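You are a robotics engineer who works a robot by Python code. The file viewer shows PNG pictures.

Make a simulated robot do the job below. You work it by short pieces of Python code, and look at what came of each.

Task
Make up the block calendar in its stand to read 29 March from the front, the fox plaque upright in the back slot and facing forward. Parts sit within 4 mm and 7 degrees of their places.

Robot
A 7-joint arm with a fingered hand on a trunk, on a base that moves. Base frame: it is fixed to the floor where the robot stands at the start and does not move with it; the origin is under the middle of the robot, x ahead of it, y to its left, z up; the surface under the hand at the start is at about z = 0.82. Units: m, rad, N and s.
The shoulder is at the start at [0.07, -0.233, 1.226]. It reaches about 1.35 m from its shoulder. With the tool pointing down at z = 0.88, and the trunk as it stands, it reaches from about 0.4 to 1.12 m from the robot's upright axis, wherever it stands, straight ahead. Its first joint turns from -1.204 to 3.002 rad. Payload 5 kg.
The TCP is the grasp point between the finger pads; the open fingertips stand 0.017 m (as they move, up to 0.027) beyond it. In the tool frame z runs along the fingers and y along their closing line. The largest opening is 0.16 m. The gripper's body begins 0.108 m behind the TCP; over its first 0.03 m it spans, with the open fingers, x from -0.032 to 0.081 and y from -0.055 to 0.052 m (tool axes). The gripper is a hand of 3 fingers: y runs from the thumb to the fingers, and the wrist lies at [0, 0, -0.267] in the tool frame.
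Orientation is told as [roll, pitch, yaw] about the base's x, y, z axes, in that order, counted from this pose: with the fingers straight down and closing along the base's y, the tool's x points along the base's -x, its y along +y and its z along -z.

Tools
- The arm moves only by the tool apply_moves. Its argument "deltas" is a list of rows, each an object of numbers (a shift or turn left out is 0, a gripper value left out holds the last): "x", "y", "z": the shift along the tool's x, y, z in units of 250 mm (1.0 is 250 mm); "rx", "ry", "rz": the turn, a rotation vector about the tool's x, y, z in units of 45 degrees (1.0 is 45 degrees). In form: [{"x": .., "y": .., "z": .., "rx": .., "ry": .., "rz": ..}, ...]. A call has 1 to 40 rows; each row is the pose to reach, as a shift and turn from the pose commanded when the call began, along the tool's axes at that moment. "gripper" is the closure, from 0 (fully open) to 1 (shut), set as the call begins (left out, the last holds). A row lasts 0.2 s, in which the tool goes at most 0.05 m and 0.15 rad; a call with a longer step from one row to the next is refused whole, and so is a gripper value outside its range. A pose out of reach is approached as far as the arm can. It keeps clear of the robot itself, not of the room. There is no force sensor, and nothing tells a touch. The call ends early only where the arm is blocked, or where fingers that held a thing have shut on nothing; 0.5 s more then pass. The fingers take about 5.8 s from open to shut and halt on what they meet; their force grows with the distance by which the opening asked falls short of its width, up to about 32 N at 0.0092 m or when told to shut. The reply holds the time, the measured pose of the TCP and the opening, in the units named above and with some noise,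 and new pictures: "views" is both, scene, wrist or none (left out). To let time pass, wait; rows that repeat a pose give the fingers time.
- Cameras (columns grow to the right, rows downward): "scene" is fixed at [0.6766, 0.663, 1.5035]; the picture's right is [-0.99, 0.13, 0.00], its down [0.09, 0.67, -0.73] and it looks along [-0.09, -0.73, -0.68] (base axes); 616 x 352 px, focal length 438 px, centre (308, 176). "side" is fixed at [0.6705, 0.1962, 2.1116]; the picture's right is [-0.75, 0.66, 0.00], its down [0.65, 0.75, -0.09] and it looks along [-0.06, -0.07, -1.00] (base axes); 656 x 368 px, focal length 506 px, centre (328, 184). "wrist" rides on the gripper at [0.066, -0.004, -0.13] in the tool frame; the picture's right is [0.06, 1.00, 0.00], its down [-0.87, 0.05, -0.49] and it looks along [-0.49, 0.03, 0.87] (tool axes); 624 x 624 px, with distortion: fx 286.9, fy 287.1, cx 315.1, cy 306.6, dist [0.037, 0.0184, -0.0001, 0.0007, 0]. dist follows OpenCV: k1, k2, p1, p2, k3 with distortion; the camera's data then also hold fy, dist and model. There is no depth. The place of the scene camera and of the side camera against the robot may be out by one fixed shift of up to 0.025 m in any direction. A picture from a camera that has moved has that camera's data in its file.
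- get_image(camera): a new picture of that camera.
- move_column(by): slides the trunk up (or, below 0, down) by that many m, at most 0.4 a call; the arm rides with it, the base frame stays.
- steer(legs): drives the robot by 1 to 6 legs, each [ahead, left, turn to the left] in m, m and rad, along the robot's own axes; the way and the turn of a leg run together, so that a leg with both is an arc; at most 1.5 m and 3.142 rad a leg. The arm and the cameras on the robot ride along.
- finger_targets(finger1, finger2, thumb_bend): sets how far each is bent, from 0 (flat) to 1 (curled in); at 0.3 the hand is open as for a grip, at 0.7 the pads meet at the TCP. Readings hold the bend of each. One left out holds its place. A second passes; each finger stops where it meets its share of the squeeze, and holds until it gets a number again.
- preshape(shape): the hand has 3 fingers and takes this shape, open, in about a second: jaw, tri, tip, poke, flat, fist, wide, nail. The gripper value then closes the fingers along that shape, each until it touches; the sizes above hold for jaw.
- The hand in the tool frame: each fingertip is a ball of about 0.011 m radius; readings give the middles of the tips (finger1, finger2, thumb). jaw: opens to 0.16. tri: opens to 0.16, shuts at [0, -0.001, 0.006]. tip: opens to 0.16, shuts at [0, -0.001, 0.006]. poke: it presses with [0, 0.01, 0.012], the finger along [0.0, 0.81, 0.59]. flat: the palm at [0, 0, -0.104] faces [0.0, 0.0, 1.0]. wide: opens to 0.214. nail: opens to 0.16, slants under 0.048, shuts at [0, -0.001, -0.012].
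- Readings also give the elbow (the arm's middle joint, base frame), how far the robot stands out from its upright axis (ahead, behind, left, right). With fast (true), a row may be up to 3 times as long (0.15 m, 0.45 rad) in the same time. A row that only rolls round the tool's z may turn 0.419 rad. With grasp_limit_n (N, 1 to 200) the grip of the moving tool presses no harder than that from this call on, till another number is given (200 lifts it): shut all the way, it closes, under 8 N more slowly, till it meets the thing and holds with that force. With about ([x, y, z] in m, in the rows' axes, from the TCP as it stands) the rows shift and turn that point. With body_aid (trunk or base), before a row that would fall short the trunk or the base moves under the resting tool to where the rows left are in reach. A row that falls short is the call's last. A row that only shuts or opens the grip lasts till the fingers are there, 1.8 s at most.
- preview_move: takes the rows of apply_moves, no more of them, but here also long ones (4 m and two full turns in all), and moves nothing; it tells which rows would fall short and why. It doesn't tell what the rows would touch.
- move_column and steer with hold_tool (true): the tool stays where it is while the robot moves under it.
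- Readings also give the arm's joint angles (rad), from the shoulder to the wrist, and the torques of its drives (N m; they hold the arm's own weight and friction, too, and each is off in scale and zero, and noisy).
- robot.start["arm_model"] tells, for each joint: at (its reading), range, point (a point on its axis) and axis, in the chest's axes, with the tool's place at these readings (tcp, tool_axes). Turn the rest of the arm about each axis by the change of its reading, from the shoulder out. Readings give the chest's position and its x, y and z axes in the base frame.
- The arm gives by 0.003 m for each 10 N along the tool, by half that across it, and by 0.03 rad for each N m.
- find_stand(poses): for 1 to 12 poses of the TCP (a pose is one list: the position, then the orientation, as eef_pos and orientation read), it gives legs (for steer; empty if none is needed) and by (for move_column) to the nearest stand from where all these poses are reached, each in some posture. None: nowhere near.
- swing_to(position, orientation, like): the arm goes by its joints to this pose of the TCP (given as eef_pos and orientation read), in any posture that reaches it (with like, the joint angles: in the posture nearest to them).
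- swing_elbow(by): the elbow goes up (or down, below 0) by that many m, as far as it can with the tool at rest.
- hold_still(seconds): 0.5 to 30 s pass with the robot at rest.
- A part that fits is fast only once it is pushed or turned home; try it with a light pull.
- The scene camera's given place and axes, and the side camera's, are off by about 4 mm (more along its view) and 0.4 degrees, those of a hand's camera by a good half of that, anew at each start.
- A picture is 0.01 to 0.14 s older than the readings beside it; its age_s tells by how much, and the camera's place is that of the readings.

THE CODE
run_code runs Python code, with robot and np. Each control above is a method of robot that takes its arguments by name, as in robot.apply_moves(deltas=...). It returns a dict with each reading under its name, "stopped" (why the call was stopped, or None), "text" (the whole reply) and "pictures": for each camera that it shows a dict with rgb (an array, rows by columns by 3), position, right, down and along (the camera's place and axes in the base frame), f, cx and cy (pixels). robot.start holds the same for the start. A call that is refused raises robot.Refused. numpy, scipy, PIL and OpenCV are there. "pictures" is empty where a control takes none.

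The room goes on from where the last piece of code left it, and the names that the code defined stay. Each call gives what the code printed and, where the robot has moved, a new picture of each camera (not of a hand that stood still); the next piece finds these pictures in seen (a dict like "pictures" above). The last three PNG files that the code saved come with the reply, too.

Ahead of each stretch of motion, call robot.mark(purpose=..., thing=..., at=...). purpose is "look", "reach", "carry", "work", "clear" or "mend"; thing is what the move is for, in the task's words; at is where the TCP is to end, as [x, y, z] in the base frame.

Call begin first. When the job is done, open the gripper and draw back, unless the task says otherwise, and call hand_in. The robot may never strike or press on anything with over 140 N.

Request:
begin()

```text
The code runs in /workdir/runs/start0.
time_s: 0.0
eef_pos: [0.693, 0.0407, 1.0739]
orientation: [0.001, 0.0, 0.0]
grip_width: 0.1597
shape: jaw
bend: [0.3, 0.3, 0.3]
fingertips: [[0.0152, 0.09, 0.0068], [-0.0153, 0.0893, 0.0071], [-0.0002, -0.0919, 0.0052]]
joint angles: [2.021, 0.312, -1.721, 1.817, -1.459, 0.408, 1.496]
joint torques: [49.86, 3.3, 17.46, -9.58, -0.03, 0.15, -0.1]
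elbow: [0.562, -0.3725, 1.4592]
trunk travel left (down, up): [-0.616, 0.324]
robot x, y, heading: [-0.0011, 0.0001, -0.001]
stands out: [0.745, 0.28, 0.28, 0.449]
chest position: [0.0063, -0.0015, 1.2252]
chest axes: [[1.0, 0.0, -0.0047], [0.0, 1.0, 0.0023], [0.0047, -0.0023, 1.0]]
at 0 s; pictures: scene, wrist, side
```

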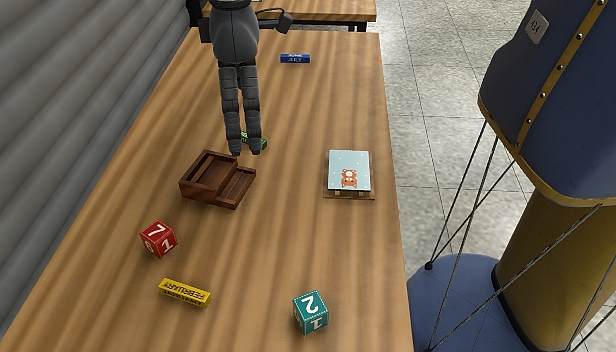

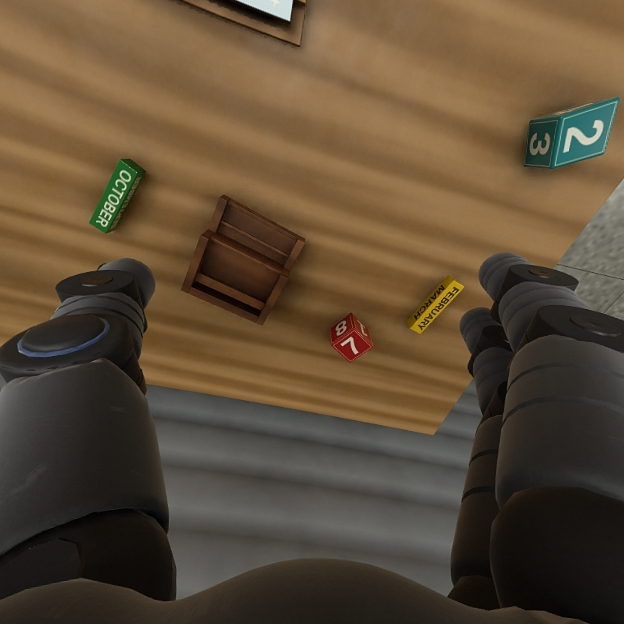

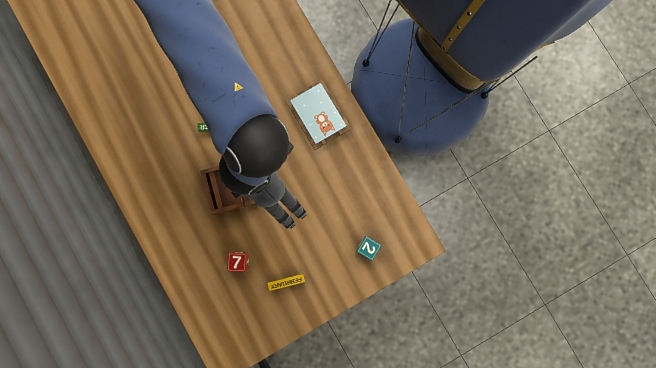

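```python
import cv2, os, pickle
from PIL import Image
print(robot.start.keys())
print(robot.start['arm_model'])
P0=robot.start['pictures']
for k,v in P0.items():
    print(k,{a:(b if a!='rgb' else b.shape) for a,b in v.items()})
def up(img,box,s,name):
    x0,y0,x1,y1=box
    c=img[y0:y1,x0:x1]
    c=cv2.resize(c,None,fx=s,fy=s,interpolation=cv2.INTER_CUBIC)
    Image.fromarray(c).save(name)
up(P0['scene']['rgb'],(120,30,400,352),4,'a.png')
up(P0['wrist']['rgb'],(60,0,624,400),2.5,'b.png')
up(P0['side']['rgb'],(170,60,410,310),5,'c.png')
```

```text
dict_keys(['stopped', 'text', 'time_s', 'eef_pos', 'orientation', 'grip_width', 'shape', 'bend', 'fingertips', 'joint angles', 'joint torques', 'elbow', 'trunk travel left (down, up)', 'robot x, y, heading', 'stands out', 'chest position', 'chest axes', 'pictures', 'arm_model'])
{'at': [2.02074, 0.31259, -1.72124, 1.81724, -1.45875, 0.40841, 1.4954], 'range': [[-1.15192, 2.96706], [-0.40143, 2.56563], [-2.56563, 2.56563], [0.03491, 2.51327], [-1.46608, 1.46608], [-2.00713, 2.00713], [-3.00197, 3.00197]], 'point': [[0.0642, -0.1425, 0.0012], [0.0642, -0.2304, 0.0014], [0.2082, -0.2821, 0.0719], [0.5571, -0.3671, 0.2363], [0.6424, 0.0491, 0.2069], [0.6804, 0.0459, 0.1208], [0.6809, 0.0457, 0.0658]], 'axis': [[0.0, -1.0, 0.0023], [0.4392, -0.002, -0.8984], [0.8549, -0.3065, 0.4186], [-0.3928, 0.1447, 0.9082], [0.9117, -0.0677, 0.4051], [0.0755, 0.9971, -0.0032], [0.0085, -0.0038, -1.0]], 'slides': [False, False, False, False, False, False, False], 'tcp': [0.6827, 0.0449, -0.1459], 'tool_axes': [[-1.0, 0.0001, -0.0085], [0.0001, 1.0, -0.0038], [0.0085, -0.0038, -1.0]]}
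scene {'position': array([0.6766, 0.663 , 1.5035]), 'right': array([-0.9917,  0.1286,  0.    ]), 'down': array([ 0.0874,  0.6743, -0.7333]), 'along': array([-0.0943, -0.7272, -0.6799]), 'f': 437.5, 'cx': 308.0, 'cy': 176.0, 'age_s': 0.059, 'rgb': (352, 616, 3)}
wrist {'position': array([0.6278, 0.0362, 1.2015]), 'right': array([-0.062 ,  0.9981,  0.0016]), 'down': array([0.8687, 0.0531, 0.4925]), 'along': array([ 0.4914,  0.0319, -0.8704]), 'f': 286.9, 'cx': 315.1, 'cy': 306.6, 'fy': 287.1, 'dist': array([ 0.037 ,  0.0184, -0.0001,  0.0007,  0.    ]), 'model': 'radial', 'age_s': 0.052, 'rgb': (624, 624, 3)}
side {'position': array([0.6705, 0.1962, 2.1116]), 'right': array([-0.7549,  0.6558,  0.    ]), 'down': array([ 0.6531,  0.7518, -0.0912]), 'along': array([-0.0598, -0.0688, -0.9958]), 'f': 505.5, 'cx': 328.0, 'cy': 184.0, 'age_s': 0.082, 'rgb': (368, 656, 3)}
at 0 s; pictures: a.png, b.png, c.png
```

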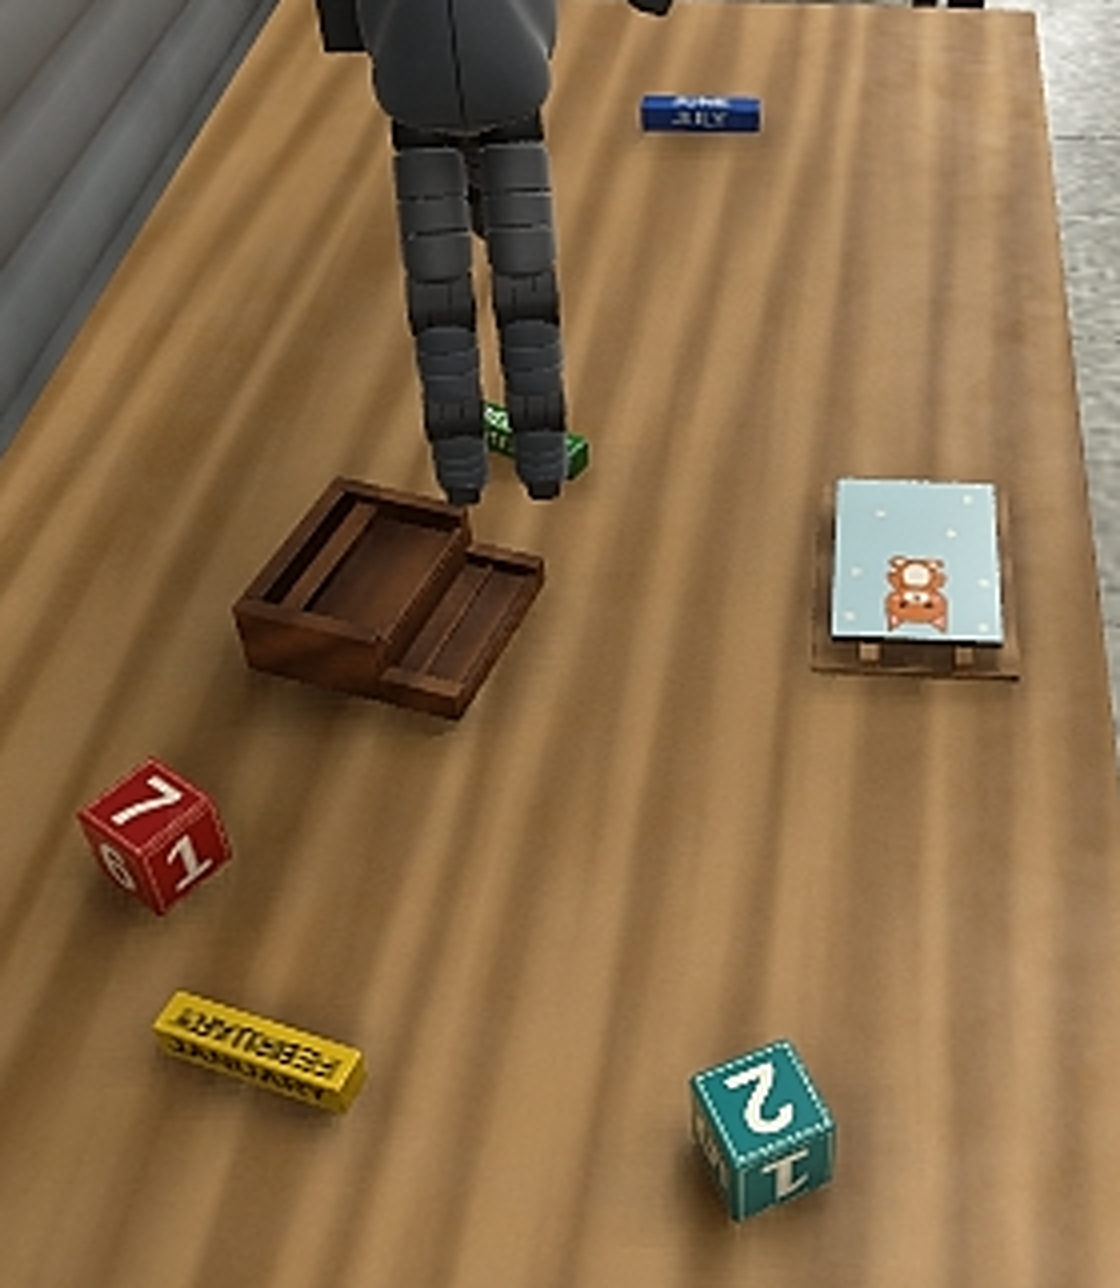

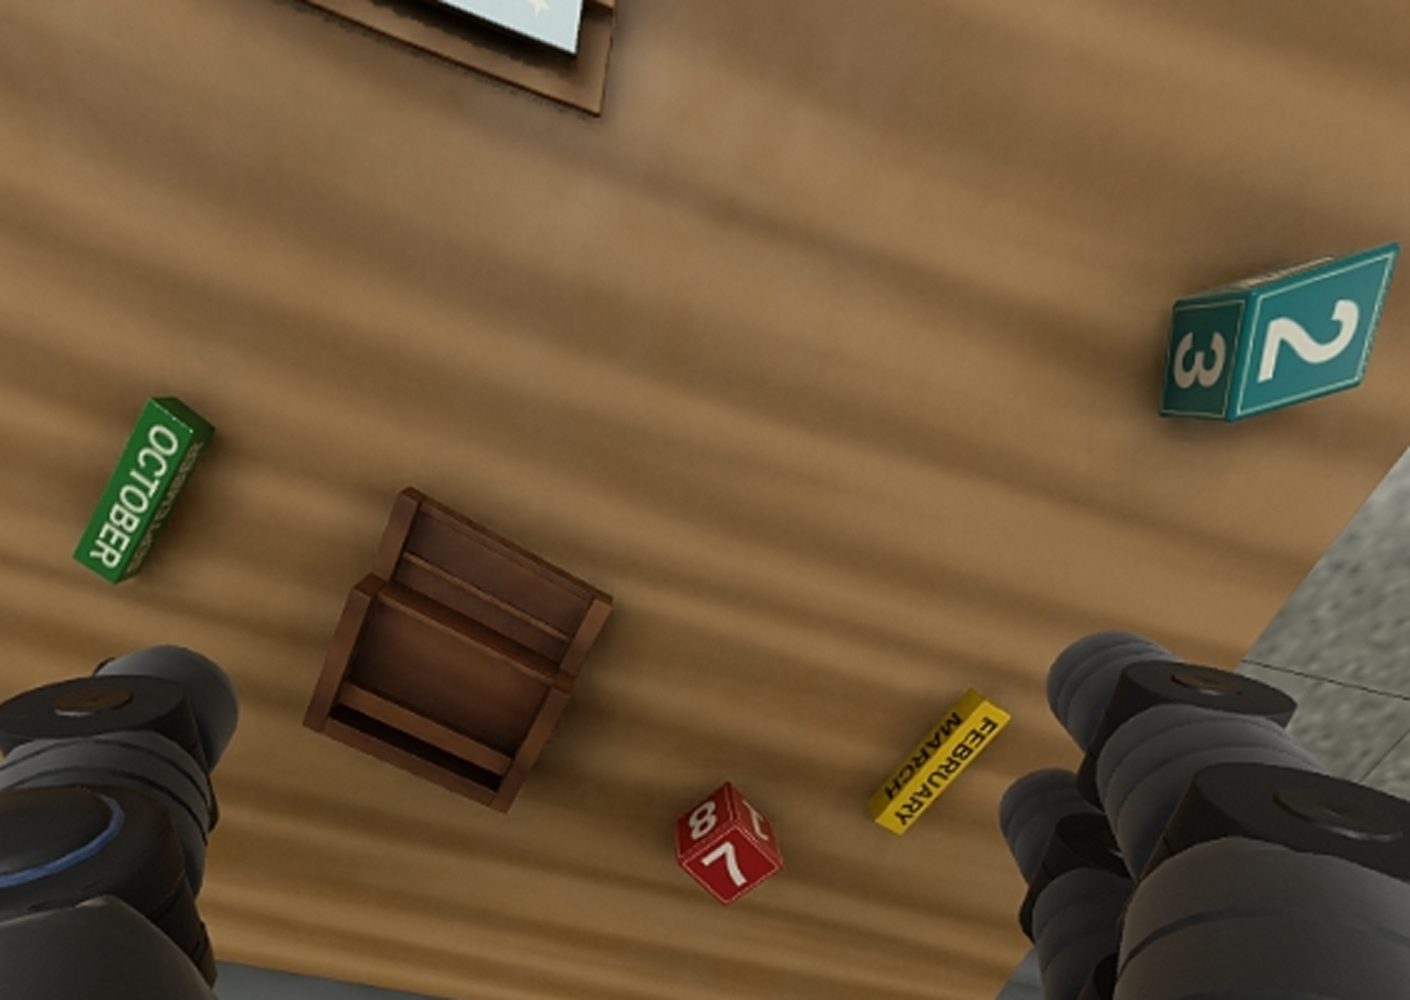

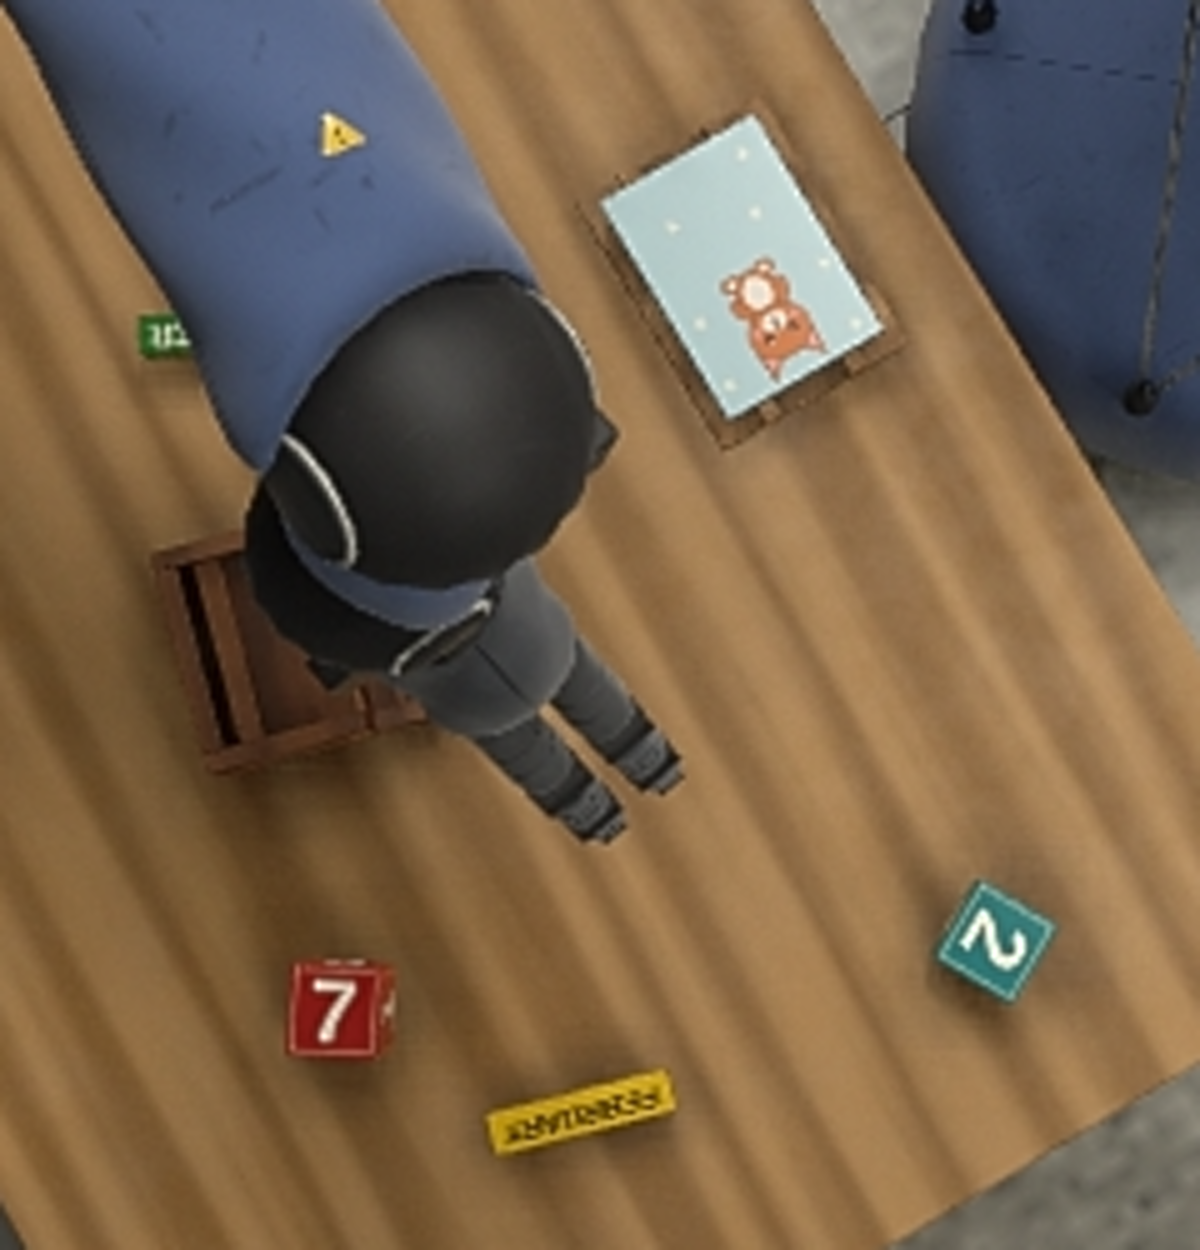

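```python
def grab(cam,n=6):
    ims=[];ps=[]
    for i in range(n):
        r=robot.get_image(camera=cam)
        p=r['pictures'][cam]; ims.append(p['rgb'].astype(np.float32)); ps.append(p)
    q=dict(ps[-1]); q['rgb']=np.clip(np.mean(ims,0)+.5,0,255).astype(np.uint8)
    for k in ['position','right','down','along']:
        q[k]=np.mean([p[k] for p in ps],0)
    return q
A={c:grab(c) for c in ['scene','side','wrist']}
print({k:A['wrist'][k] for k in ['position','right','down','along']})
def up(img,box,s,name=None,gamma=1.0,grid=0):
    x0,y0,x1,y1=box
    c=img[y0:y1,x0:x1]
    c=(255*(c/255.)**gamma).astype(np.uint8)
    c=cv2.resize(c,None,fx=s,fy=s,interpolation=cv2.INTER_CUBIC)
    if grid:
        for x in range((x0//grid+1)*grid,x1,grid):
            X=int((x-x0+.5)*s); cv2.line(c,(X,0),(X,10),(255,255,255),1); cv2.putText(c,str(x),(X-12,22),0,.4,(255,255,255),1)
        for y in range((y0//grid+1)*grid,y1,grid):
            Y=int((y-y0+.5)*s); cv2.line(c,(0,Y),(10,Y),(255,255,255),1); cv2.putText(c,str(y),(12,Y+4),0,.4,(255,255,255),1)
    if name: Image.fromarray(c).save(name)
    return c
up(A['wrist']['rgb'],(170,185,320,335),8,'a.png',0.6,10)
up(A['scene']['rgb'],(170,140,270,220),12,'b.png',0.6,10)
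up(A['side']['rgb'],(190,155,270,225),12,'c.png',0.6,10)
print(robot.get_image(camera='side')['text'])
```

```text
{'position': array([0.6278, 0.0362, 1.2015]), 'right': array([-0.062 ,  0.9981,  0.0016]), 'down': array([0.8687, 0.0531, 0.4925]), 'along': array([ 0.4914,  0.0319, -0.8704])}
taken
at 0 s; pictures: a.png, b.png, c.png
```

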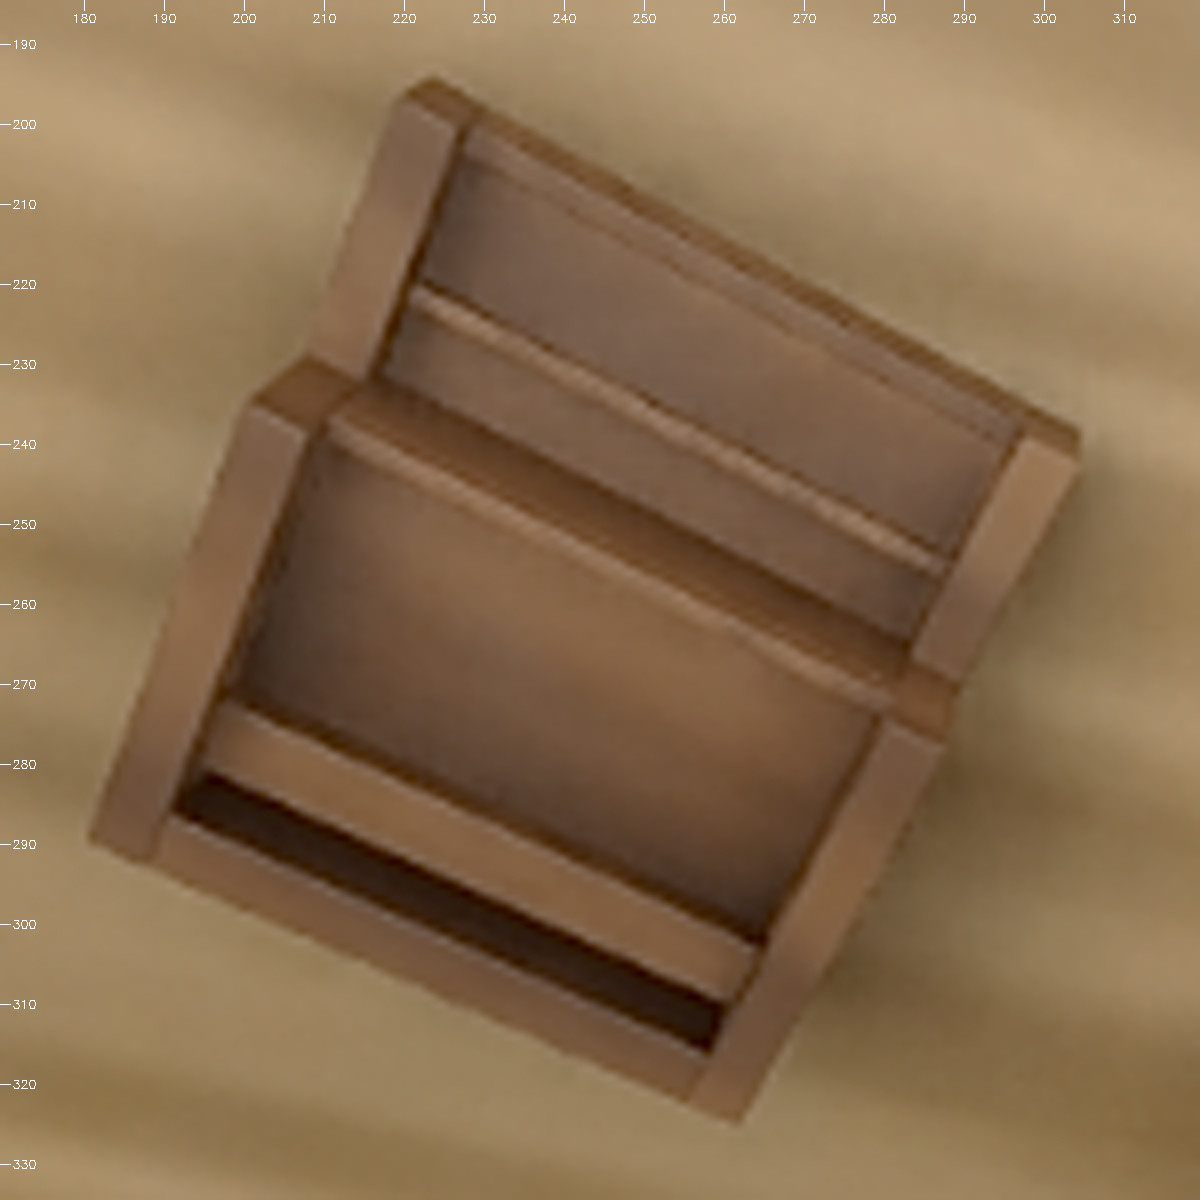

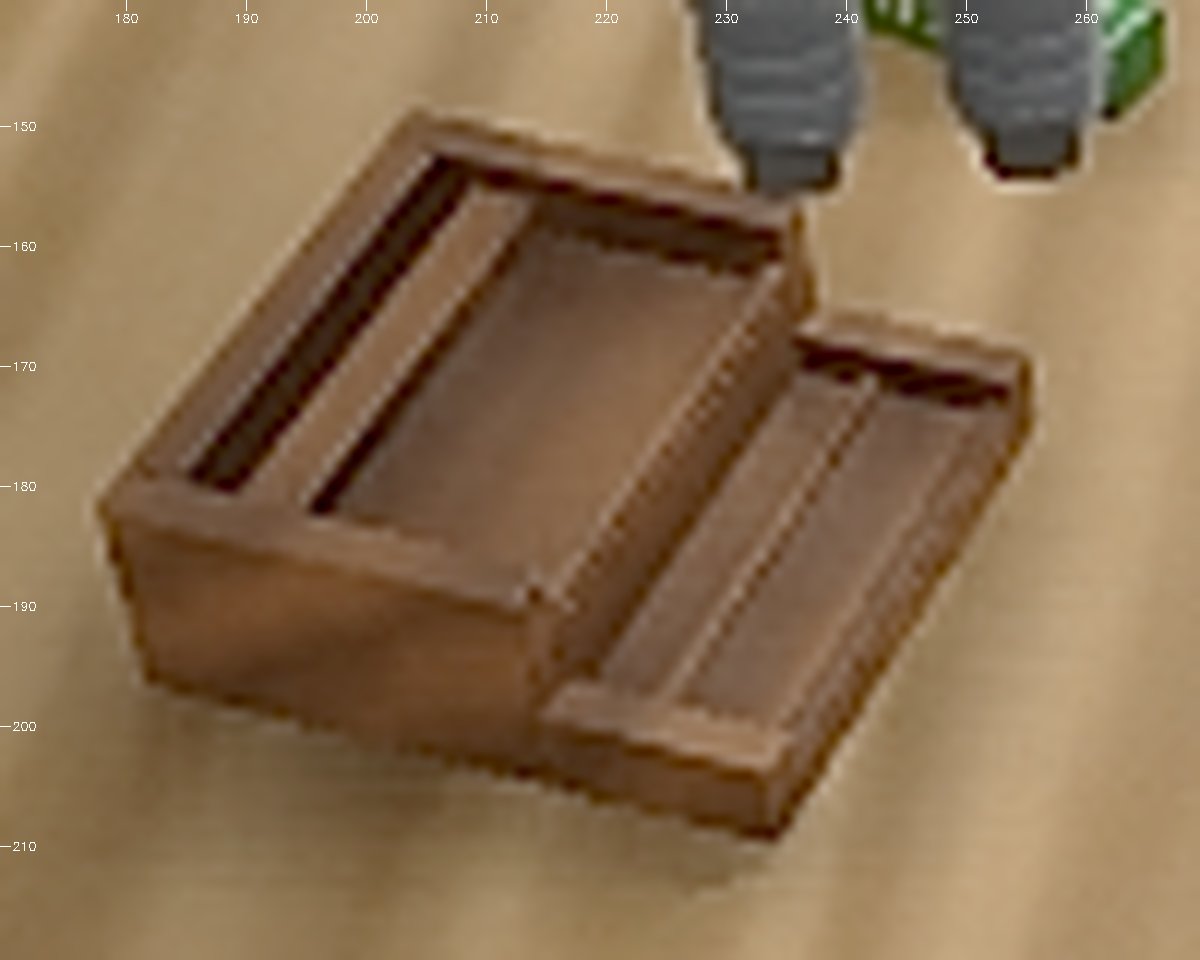

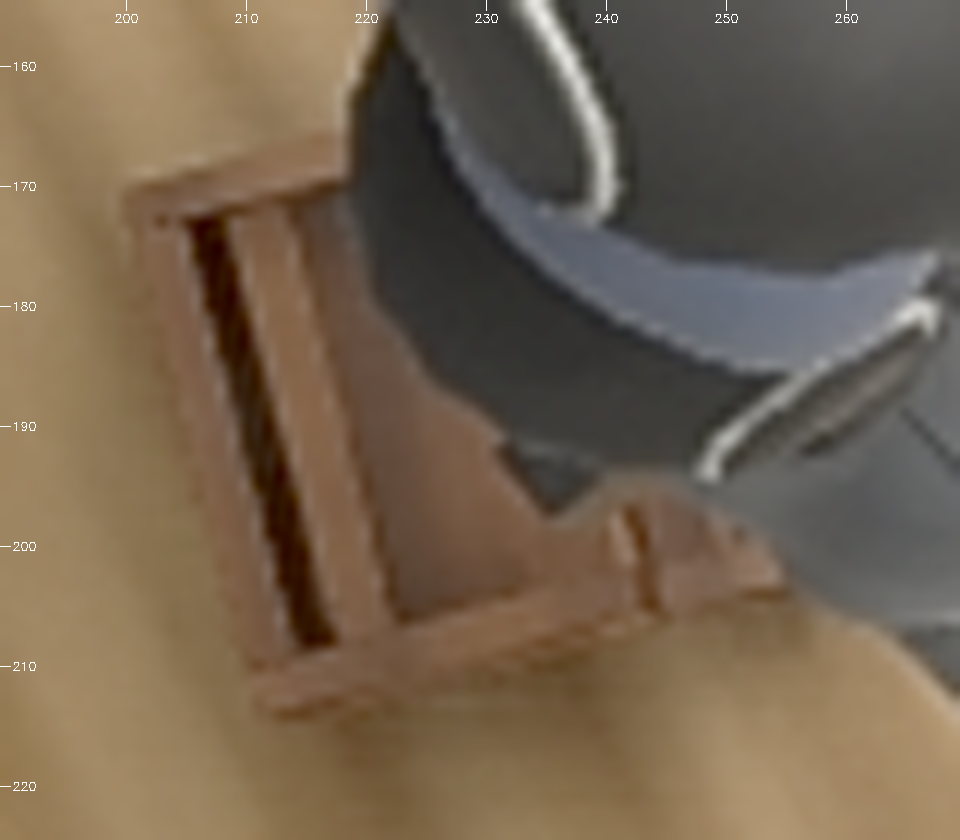

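```python
def tile(lst,name):
    h=max(i.shape[0] for i in lst)
    Image.fromarray(np.hstack([np.pad(i,((0,h-i.shape[0]),(0,4),(0,0))) for i in lst])).save(name)
tile([up(A['wrist']['rgb'],(322,307,382,367),10,None,.8,10),up(A['scene']['rgb'],(133,213,183,263),12,None,.8,10),up(A['side']['rgb'],(222,246,254,278),15,None,.8,10)],'a.png')
tile([up(A['wrist']['rgb'],(516,88,624,178),7,None,.8,10),up(A['scene']['rgb'],(286,284,336,340),11,None,.8,10),up(A['side']['rgb'],(353,232,385,264),13,None,.8,10)],'b.png')
tile([up(A['wrist']['rgb'],(402,270,470,340),9,None,.8,10),up(A['scene']['rgb'],(153,272,217,314),10,None,.8,10),up(A['side']['rgb'],(263,268,309,296),11,None,.8,10)],'c.png')
```

```text
at 0 s; pictures: a.png, b.png, c.png
```

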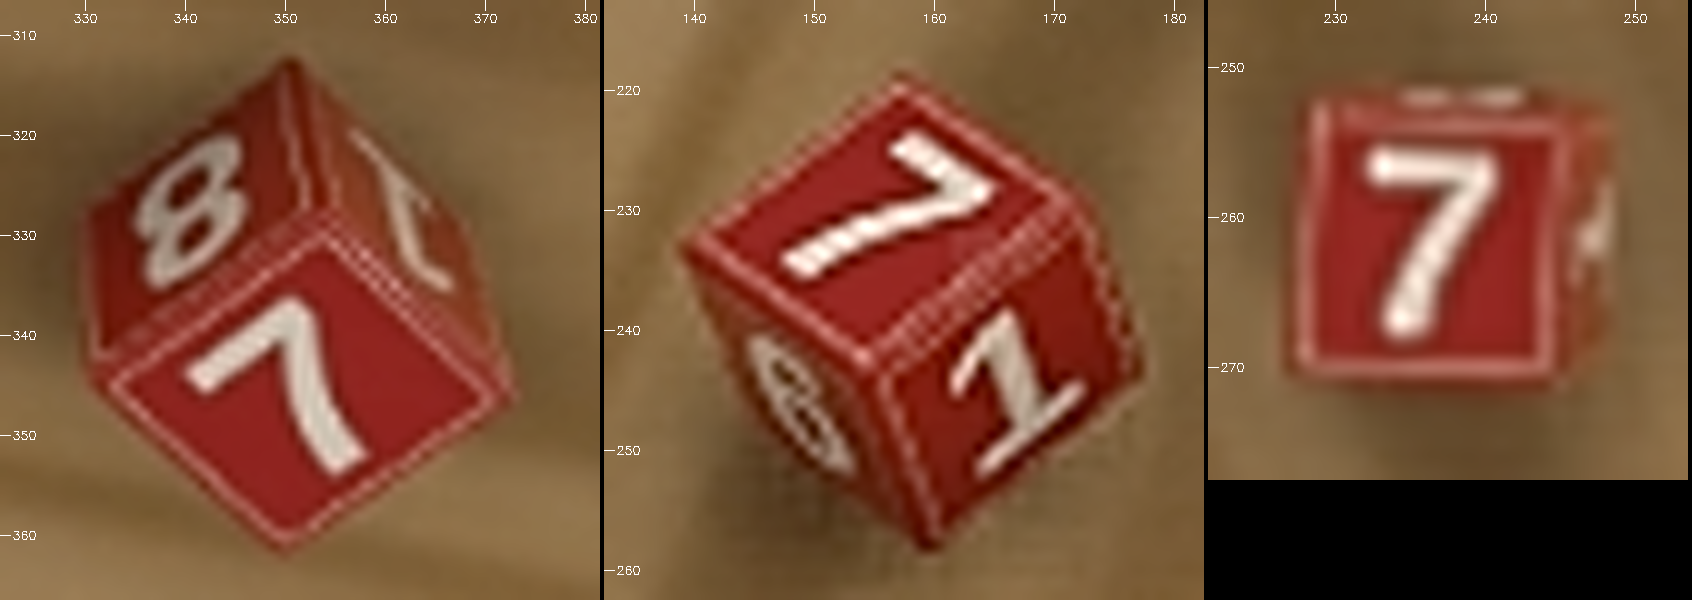

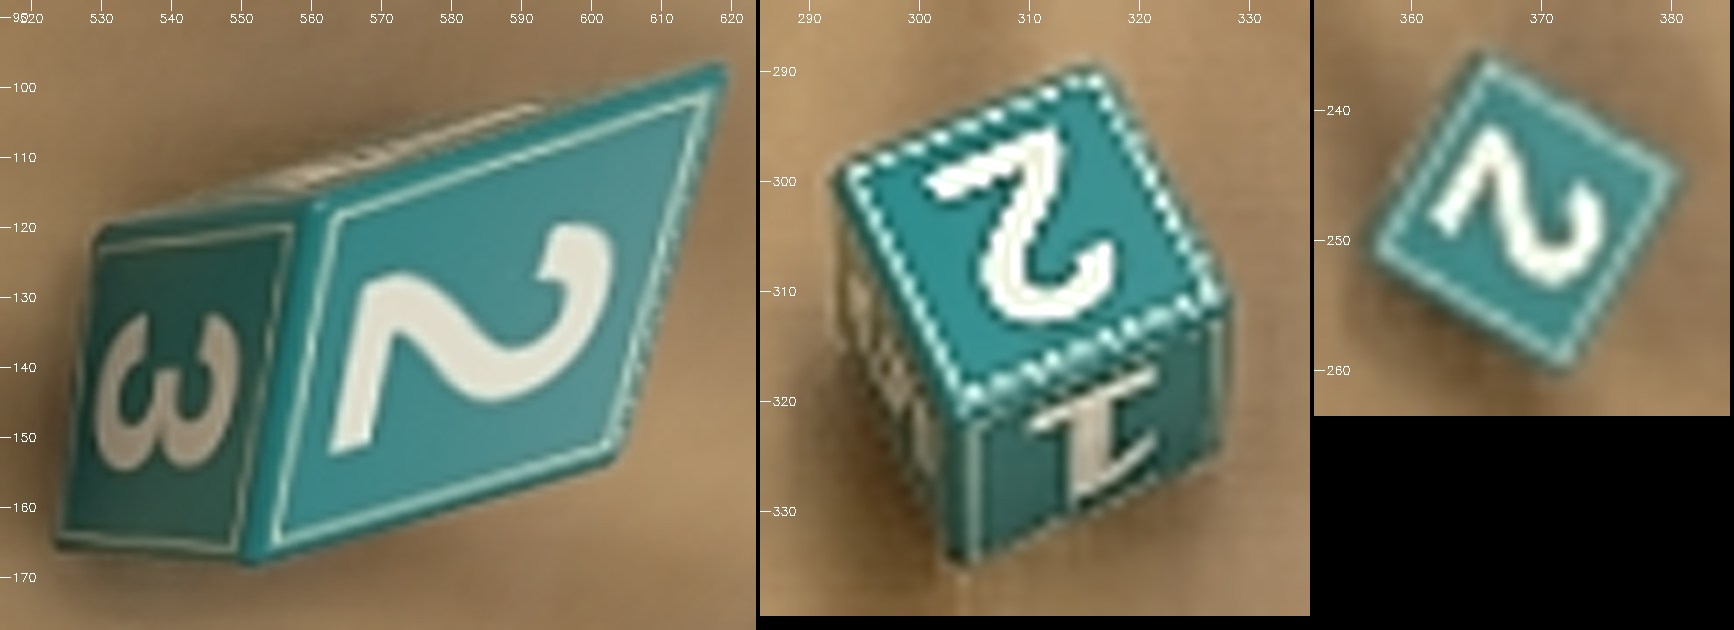

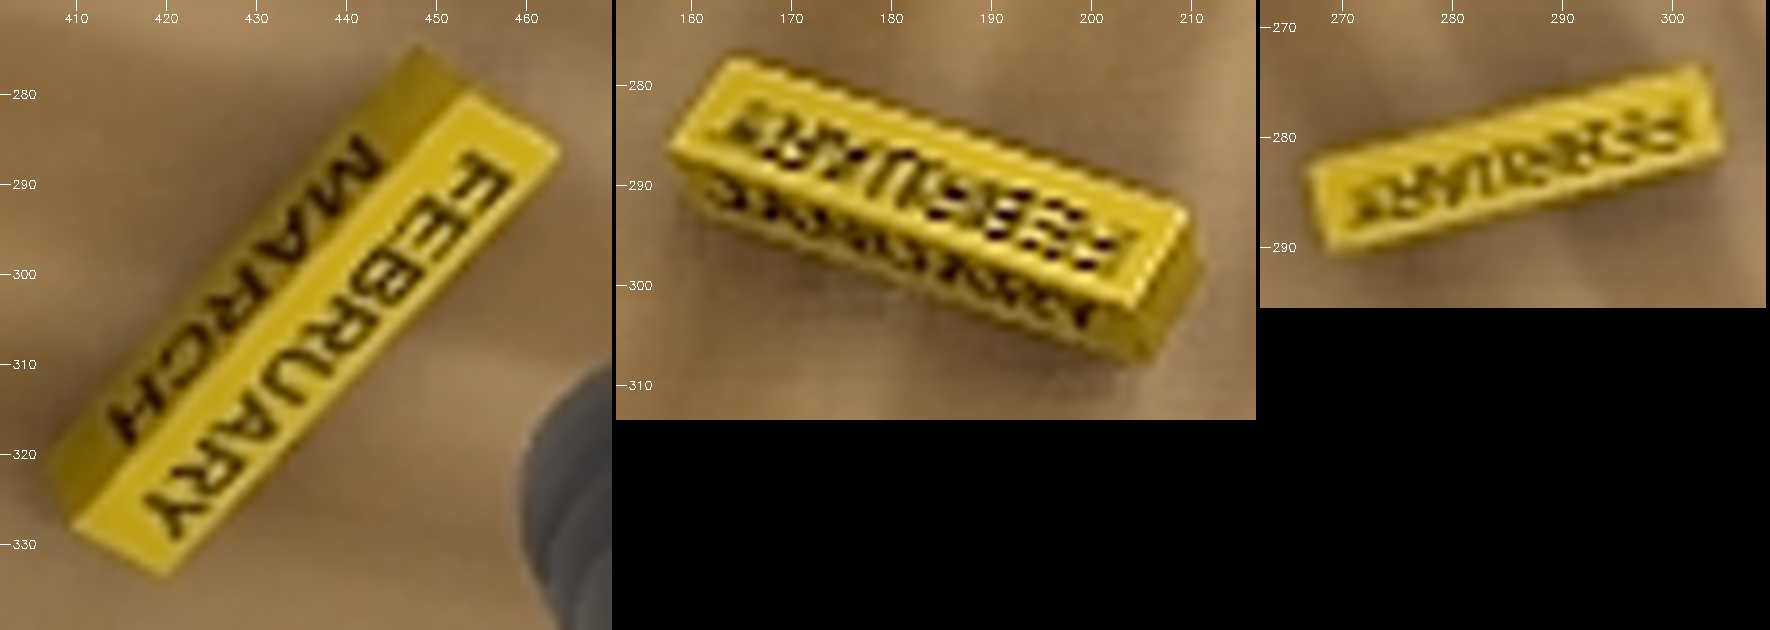

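```python
tile([up(A['wrist']['rgb'],(170,0,320,55),6,None,.8,10),up(A['scene']['rgb'],(316,142,382,206),12,None,.8,10)],'a.png')
up(A['side']['rgb'],(282,76,356,154),12,'b.png',.8,10)
S=grab('scene',20)
def rect(img,pts,n=300):
    H=cv2.getPerspectiveTransform(np.float32([[0,0],[n,0],[n,n],[0,n]]),np.float32(pts))
    return cv2.warpPerspective(img,H,(n,n),flags=cv2.INTER_CUBIC|cv2.WARP_INVERSE_MAP)
tile([rect(S['rgb'],[[138.7,232.8],[154.2,243.6],[159.5,258.7],[144.5,247.3]],400),rect(S['rgb'],[[154.2,243.6],[172.3,228.8],[177.6,243.8],[159.5,258.7]],400), cv2.resize(S['rgb'][230:262,135:165],None,fx=20,fy=20,interpolation=cv2.INTER_NEAREST)],'c.png')
```

```text
at 0 s; pictures: a.png, b.png, c.png
```

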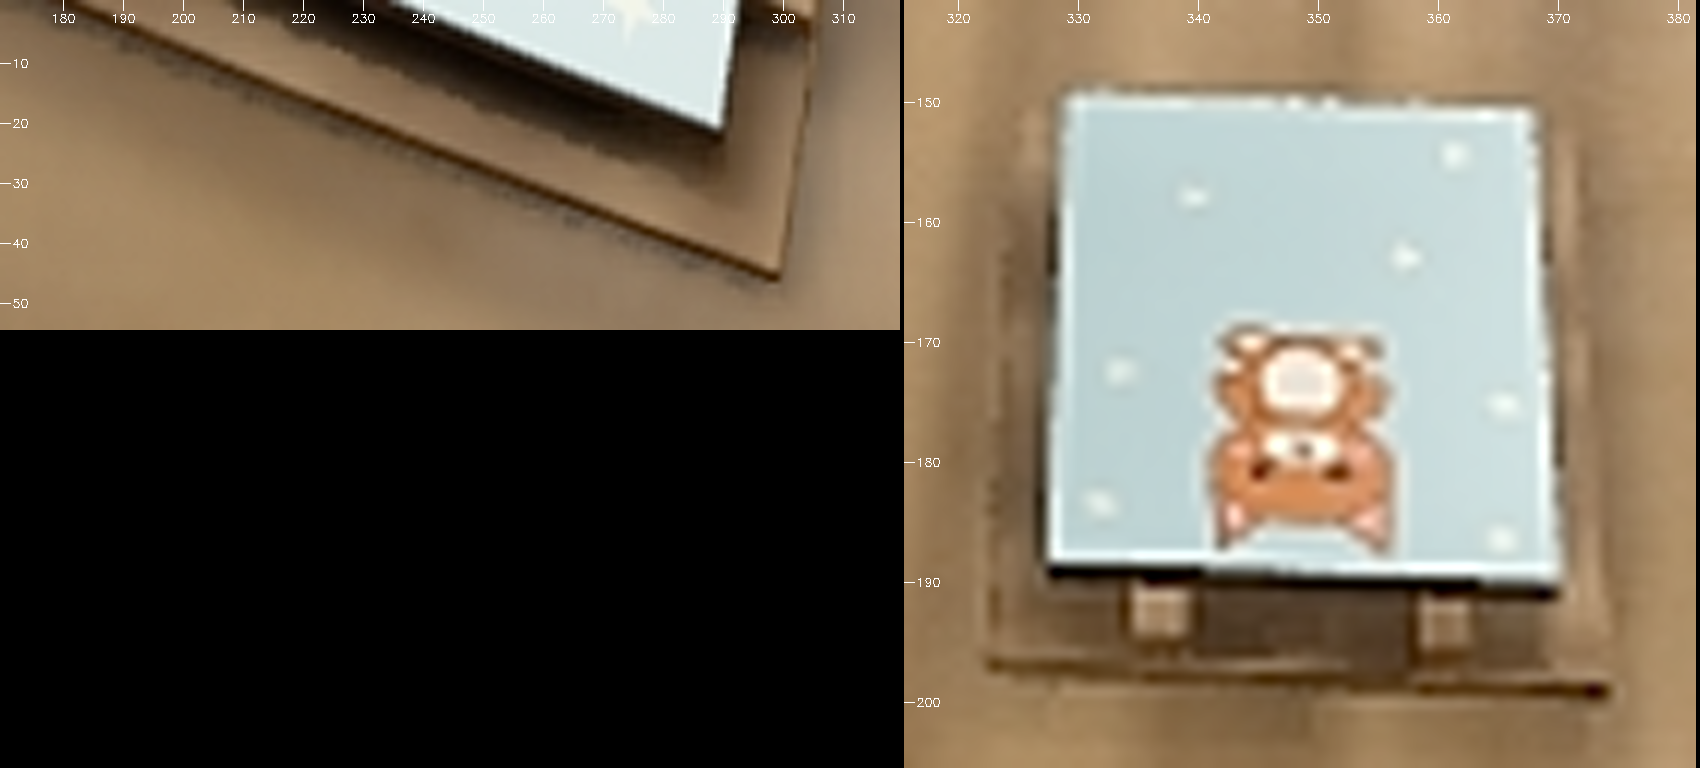

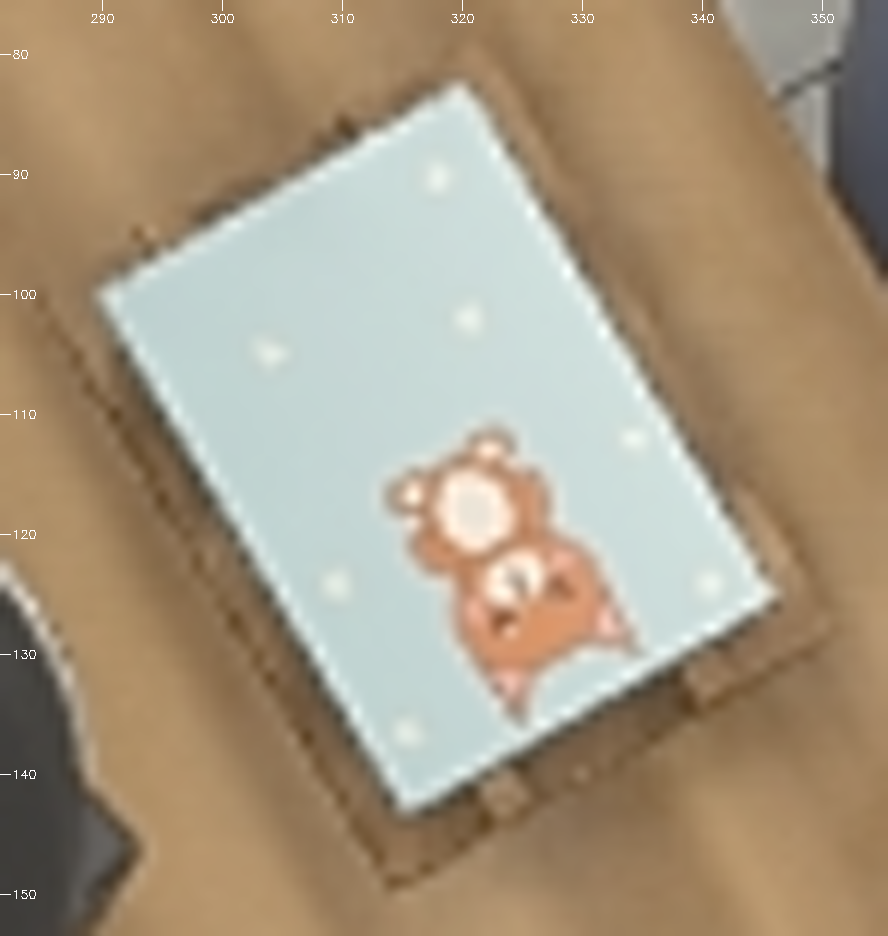

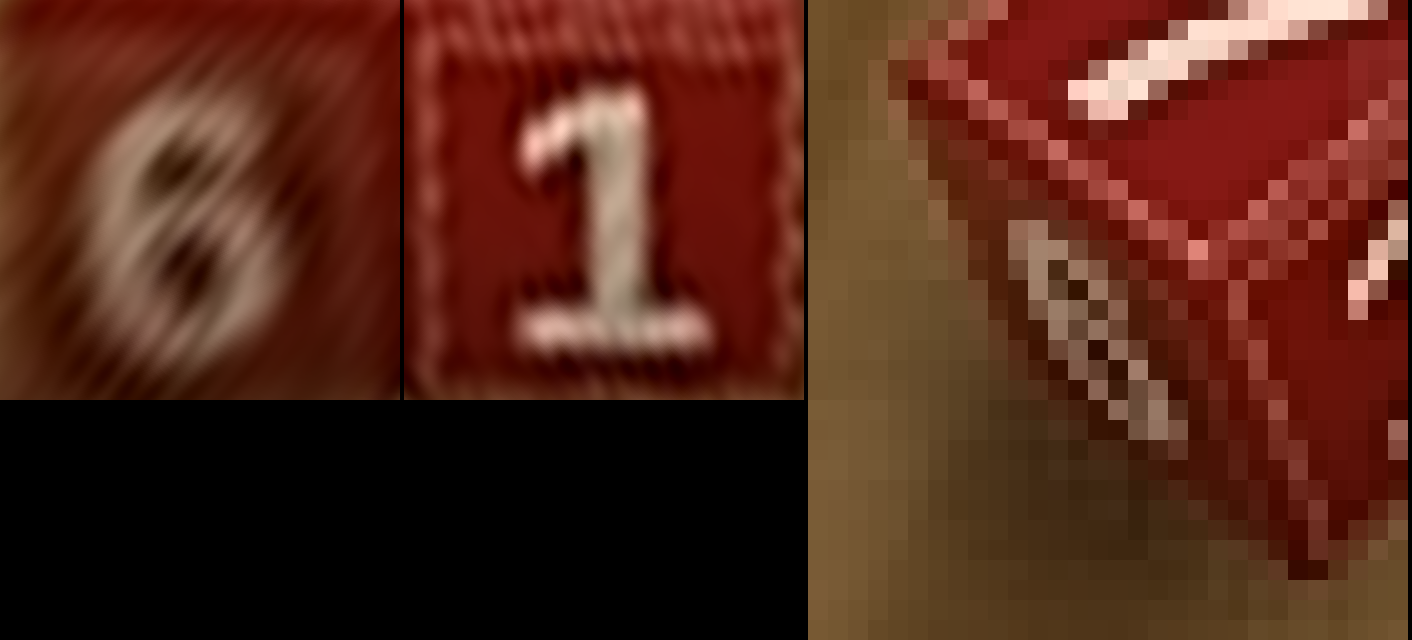

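```python
from scipy.spatial.transform import Rotation as Rot
from scipy.optimize import least_squares
np.set_printoptions(precision=4,suppress=True,linewidth=160)
def camR(p):
    M=np.array([p['right'],p['down'],p['along']]).T
    U,_,V=np.linalg.svd(M); return U@V
def corr(p,d):
    # d: shift (camera axes), rotvec (camera axes)
    q=dict(p); R=camR(p); q['position']=p['position']+R@d[:3]
    R=R@Rot.from_rotvec(d[3:6]).as_matrix()
    q['right'],q['down'],q['along']=R.T
    return q
def proj(p,X):
    X=np.atleast_2d(X); c=(X-p['position'])@camR(p)
    x=c[:,0]/c[:,2];y=c[:,1]/c[:,2]
    if 'dist' in p:
        k1,k2,p1,p2,k3=p['dist'];r2=x*x+y*y;g=1+k1*r2+k2*r2*r2+k3*r2**3
        x,y=x*g+2*p1*x*y+p2*(r2+2*x*x),y*g+p1*(r2+2*y*y)+2*p2*x*y
    return np.c_[p['f']*x+p['cx'],p.get('fy',p['f'])*y+p['cy']]
def ray(p,uv):
    K=np.array([[p['f'],0,p['cx']],[0,p.get('fy',p['f']),p['cy']],[0,0,1]])
    n=cv2.undistortPoints(np.float64(uv).reshape(1,1,2),K,np.array(p.get('dist',np.zeros(5)),float)).ravel()
    d=camR(p)@np.r_[n,1]; return d/np.linalg.norm(d)
def hit(p,uv,z):
    d=ray(p,uv); return p['position']+d*(z-p['position'][2])/d[2]
def Rz(a): return Rot.from_euler('z',a).as_matrix()
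def px(o,s,off=0): return lambda X,Y:(o[0]+(X-off)/s-.5,o[1]+Y/s-.5)
obs=[]
def add(cam,f,obj,lst):
    for loc,XY in lst: obs.append((cam,obj,loc,f(*XY)))
# red: local x = normal of 6 face; +y = ? 
# faces: 6 at +x ; 1 at +y (to the right seen from the 6 side) ; 8 at -x
add('wrist',px((322,307),10),'red',[((-1,1,1),(318,207)),((1,1,1),(515,398)),((1,-1,1),(285,560)),((-1,-1,1),(88,385)),((-1,1,0),(292,55)),((-1,-1,0),(85,215))])
add('scene',px((133,213),12,604),'red',[((-1,-1,1),(902,68)),((-1,1,1),(1082,195)),((1,1,1),(866,372)),((1,-1,1),(677,243)),((-1,1,0),(1147,378)),((1,1,0),(930,556))])
add('side',px((222,246),15,1208),'red',[((-1,-1,1),(1303,108)),((-1,1,1),(1578,116)),((1,1,1),(1560,390)),((1,-1,1),(1286,385))])
# teal: local +y = the '1' face (top of digit 2), -y the '3' face
add('wrist',px((516,88),7),'teal',[((-1,-1,1),(312,200)),((-1,1,1),(728,60)),((1,1,1),(620,458)),((1,-1,1),(255,568)),((-1,-1,0),(95,228)),((1,-1,0),(52,548))])
add('scene',px((286,284),11,760),'teal',[((-1,-1,1),(1100,60)),((-1,1,1),(1235,305)),((1,1,1),(962,418)),((1,-1,1),(830,170)),((-1,1,0),(1225,452)),((1,1,0),(962,572))])
add('side',px((353,232),13,1314),'teal',[((-1,-1,1),(1485,48)),((-1,1,1),(1685,170)),((1,1,1),(1568,378)),((1,-1,1),(1365,255))])
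# bar: +x reading direction; -y MARCH
add('wrist',px((402,270),9),'bar',[((-1,-1,1),(468,92)),((-1,1,1),(563,150)),((1,1,1),(165,578)),((1,-1,1),(70,525)),((-1,-1,0),(420,42)),((1,-1,0),(42,465))])
add('scene',px((153,272),10,616),'bar',[((-1,-1,1),(1190,205)),((-1,1,1),(1135,310)),((1,1,1),(667,150)),((1,-1,1),(732,55)),((-1,-1,0),(1205,268)),((-1,1,0),(1150,368))])
add('side',px((263,268),11,1260),'bar',[((-1,-1,1),(1703,60)),((-1,1,1),(1727,152)),((1,1,1),(1328,257)),((1,-1,1),(1305,165))])
# plaque: +y top of fox
add('scene',px((316,142),12,904),'plq',[((1,-1,1),(1063,92)),((-1,-1,1),(1535,107)),((-1,1,1),(1562,583)),((1,1,1),(1046,563))])
add('side',px((282,76),12),'plq',[((1,-1,1),(95,292)),((-1,-1,1),(463,80)),((-1,1,1),(780,596)),((1,1,1),(405,817))])
add('wrist',px((170,0),6),'plq',[((1,1,1),(722,130))])
# stand: x: 0 back,1 step,2 front ; y +-1 outer, +-.5 inner ; z 0,1 low,2 high
add('wrist',px((170,185),8),'st',[((0,-1,2),(88,838)),((0,1,2),(740,1125)),((1,-1,2),(250,402)),((1,1,2),(947,742)),((1,-.5,2),(308,430)),((1,.5,2),(886,712)),((2,-1,1),(398,97)),((2,1,1),(1080,460)),((2,-.5,1),(457,125)),((2,.5,1),(1022,430)),((2,-1,0),(432,75)),((2,1,0),(1080,428))])
add('scene',px((170,140),12),'st',[((0,-1,2),(412,110)),((0,1,2),(98,507)),((0,1,0),(148,682)),((1,1,2),(527,612)),((1,-1,2),(800,200)),((2,-1,1),(1030,352)),((2,1,1),(770,772)),((2,1,0),(775,842)),((2,-1,0),(1035,425))])
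add('side',px((190,155),12),'st',[((0,-1,2),(122,190)),((0,1,2),(262,718)),((1,1,2),(640,620))])
g0=dict(zt=.82,a=.045,rx=.88,ry=.1,rt=.8,tx=.62,ty=.3,tt=.3,bx=.85,by=.22,bt=-.4,bL=.095,bw=.022,px=.5,py=0,pt=-.2,pW=.09,pH=.125,pz=.02,sx=.87,sy=-.08,st=-.4,sD1=.08,sD2=.125,sW=.115,sWi=.095,sH1=.02,sH2=.045)
keys=list(g0)
def pt(g,obj,l):
    if obj=='red': return np.array([g['rx'],g['ry'],g['zt']])+Rz(g['rt'])@(np.array(l)*[.5,.5,1]*g['a'])
    if obj=='teal': return np.array([g['tx'],g['ty'],g['zt']])+Rz(g['tt'])@(np.array(l)*[.5,.5,1]*g['a'])
    if obj=='bar': return np.array([g['bx'],g['by'],g['zt']])+Rz(g['bt'])@(np.array(l)*[g['bL']/2,g['bw']/2,g['bw']])
    if obj=='plq': return np.array([g['px'],g['py'],g['zt']])+Rz(g['pt'])@(np.array(l)*[g['pW']/2,g['pH']/2,g['pz']])
    if obj=='st': return np.array([g['sx'],g['sy'],g['zt']])+Rz(g['st'])@np.array([-[0,g['sD1'],g['sD2']][l[0]],np.sign(l[1])*(g['sW'] if abs(l[1])==1 else g['sWi'])/2,[0,g['sH1'],g['sH2']][l[2]]])
def cams(x):
    c={}
    for i,k in enumerate(['scene','side','wrist']):
        c[k]=corr(A[k],x[3+6*i:9+6*i])
        if k!='wrist': c[k]['position']=c[k]['position']+x[:3]
    return c
def res(x):
    g=dict(zip(keys,x[21:])); c=cams(x)
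    r=[(proj(c[cam],pt(g,o,l))[0]-uv)/.5 for cam,o,l,uv in obs]
    pr=np.r_[x[:3]/.014,x[3:9]/[.004,.004,.007,.007,.007,.007],x[9:15]/[.004,.004,.007,.007,.007,.007],x[15:21]/[.002,.002,.003,.004,.004,.004],(g['zt']-.82)/.006]
    return np.r_[np.ravel(r),pr]
s=least_squares(res,np.r_[np.zeros(21),[g0[k] for k in keys]],loss='soft_l1')
g=dict(zip(keys,s.x[21:]));C=cams(s.x);X0=s.x.copy()
sd=np.sqrt(np.diag(np.linalg.inv(s.jac.T@s.jac)))
print(s.x[:21]); print({k:(round(g[k],4),round(sd[21+i],4)) for i,k in enumerate(keys)}); print(np.sqrt(np.mean(s.fun[:-22]**2))*.5)
```

```text
[-0.0114 -0.0019 -0.0038  0.0006  0.0007  0.0022 -0.0057 -0.0014 -0.0054 -0.     -0.0003 -0.002  -0.0008 -0.      0.0038  0.      0.0001  0.0004  0.0008
 -0.0008  0.0002]
{'zt': (np.float64(0.8217), np.float64(0.004)), 'a': (np.float64(0.0441), np.float64(0.0004)), 'rx': (np.float64(0.8788), np.float64(0.0034)), 'ry': (np.float64(0.1054), np.float64(0.0025)), 'rt': (np.float64(0.8163), np.float64(0.0094)), 'tx': (np.float64(0.613), np.float64(0.0026)), 'ty': (np.float64(0.2925), np.float64(0.0033)), 'tt': (np.float64(0.3163), np.float64(0.0064)), 'bx': (np.float64(0.823), np.float64(0.0031)), 'by': (np.float64(0.2219), np.float64(0.0029)), 'bt': (np.float64(-0.4681), np.float64(0.0067)), 'bL': (np.float64(0.0913), np.float64(0.001)), 'bw': (np.float64(0.0195), np.float64(0.0004)), 'px': (np.float64(0.4826), np.float64(0.003)), 'py': (np.float64(-0.0478), np.float64(0.0026)), 'pt': (np.float64(-0.1834), np.float64(0.0066)), 'pW': (np.float64(0.0918), np.float64(0.0012)), 'pH': (np.float64(0.1312), np.float64(0.0016)), 'pz': (np.float64(0.0192), np.float64(0.0017)), 'sx': (np.float64(0.8262), np.float64(0.0032)), 'sy': (np.float64(-0.0749), np.float64(0.0027)), 'st': (np.float64(-0.4403), np.float64(0.0043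)), 'sD1': (np.float64(0.0812), np.float64(0.001)), 'sD2': (np.float64(0.1243), np.float64(0.0013)), 'sW': (np.float64(0.1129), np.float64(0.0012)), 'sWi': (np.float64(0.0938), np.float64(0.0012)), 'sH1': (np.float64(0.0182), np.float64(0.0011)), 'sH2': (np.float64(0.0442), np.float64(0.001))}
0.2697698347331152
at 0 s; pictures: none, as the robot has not moved
```

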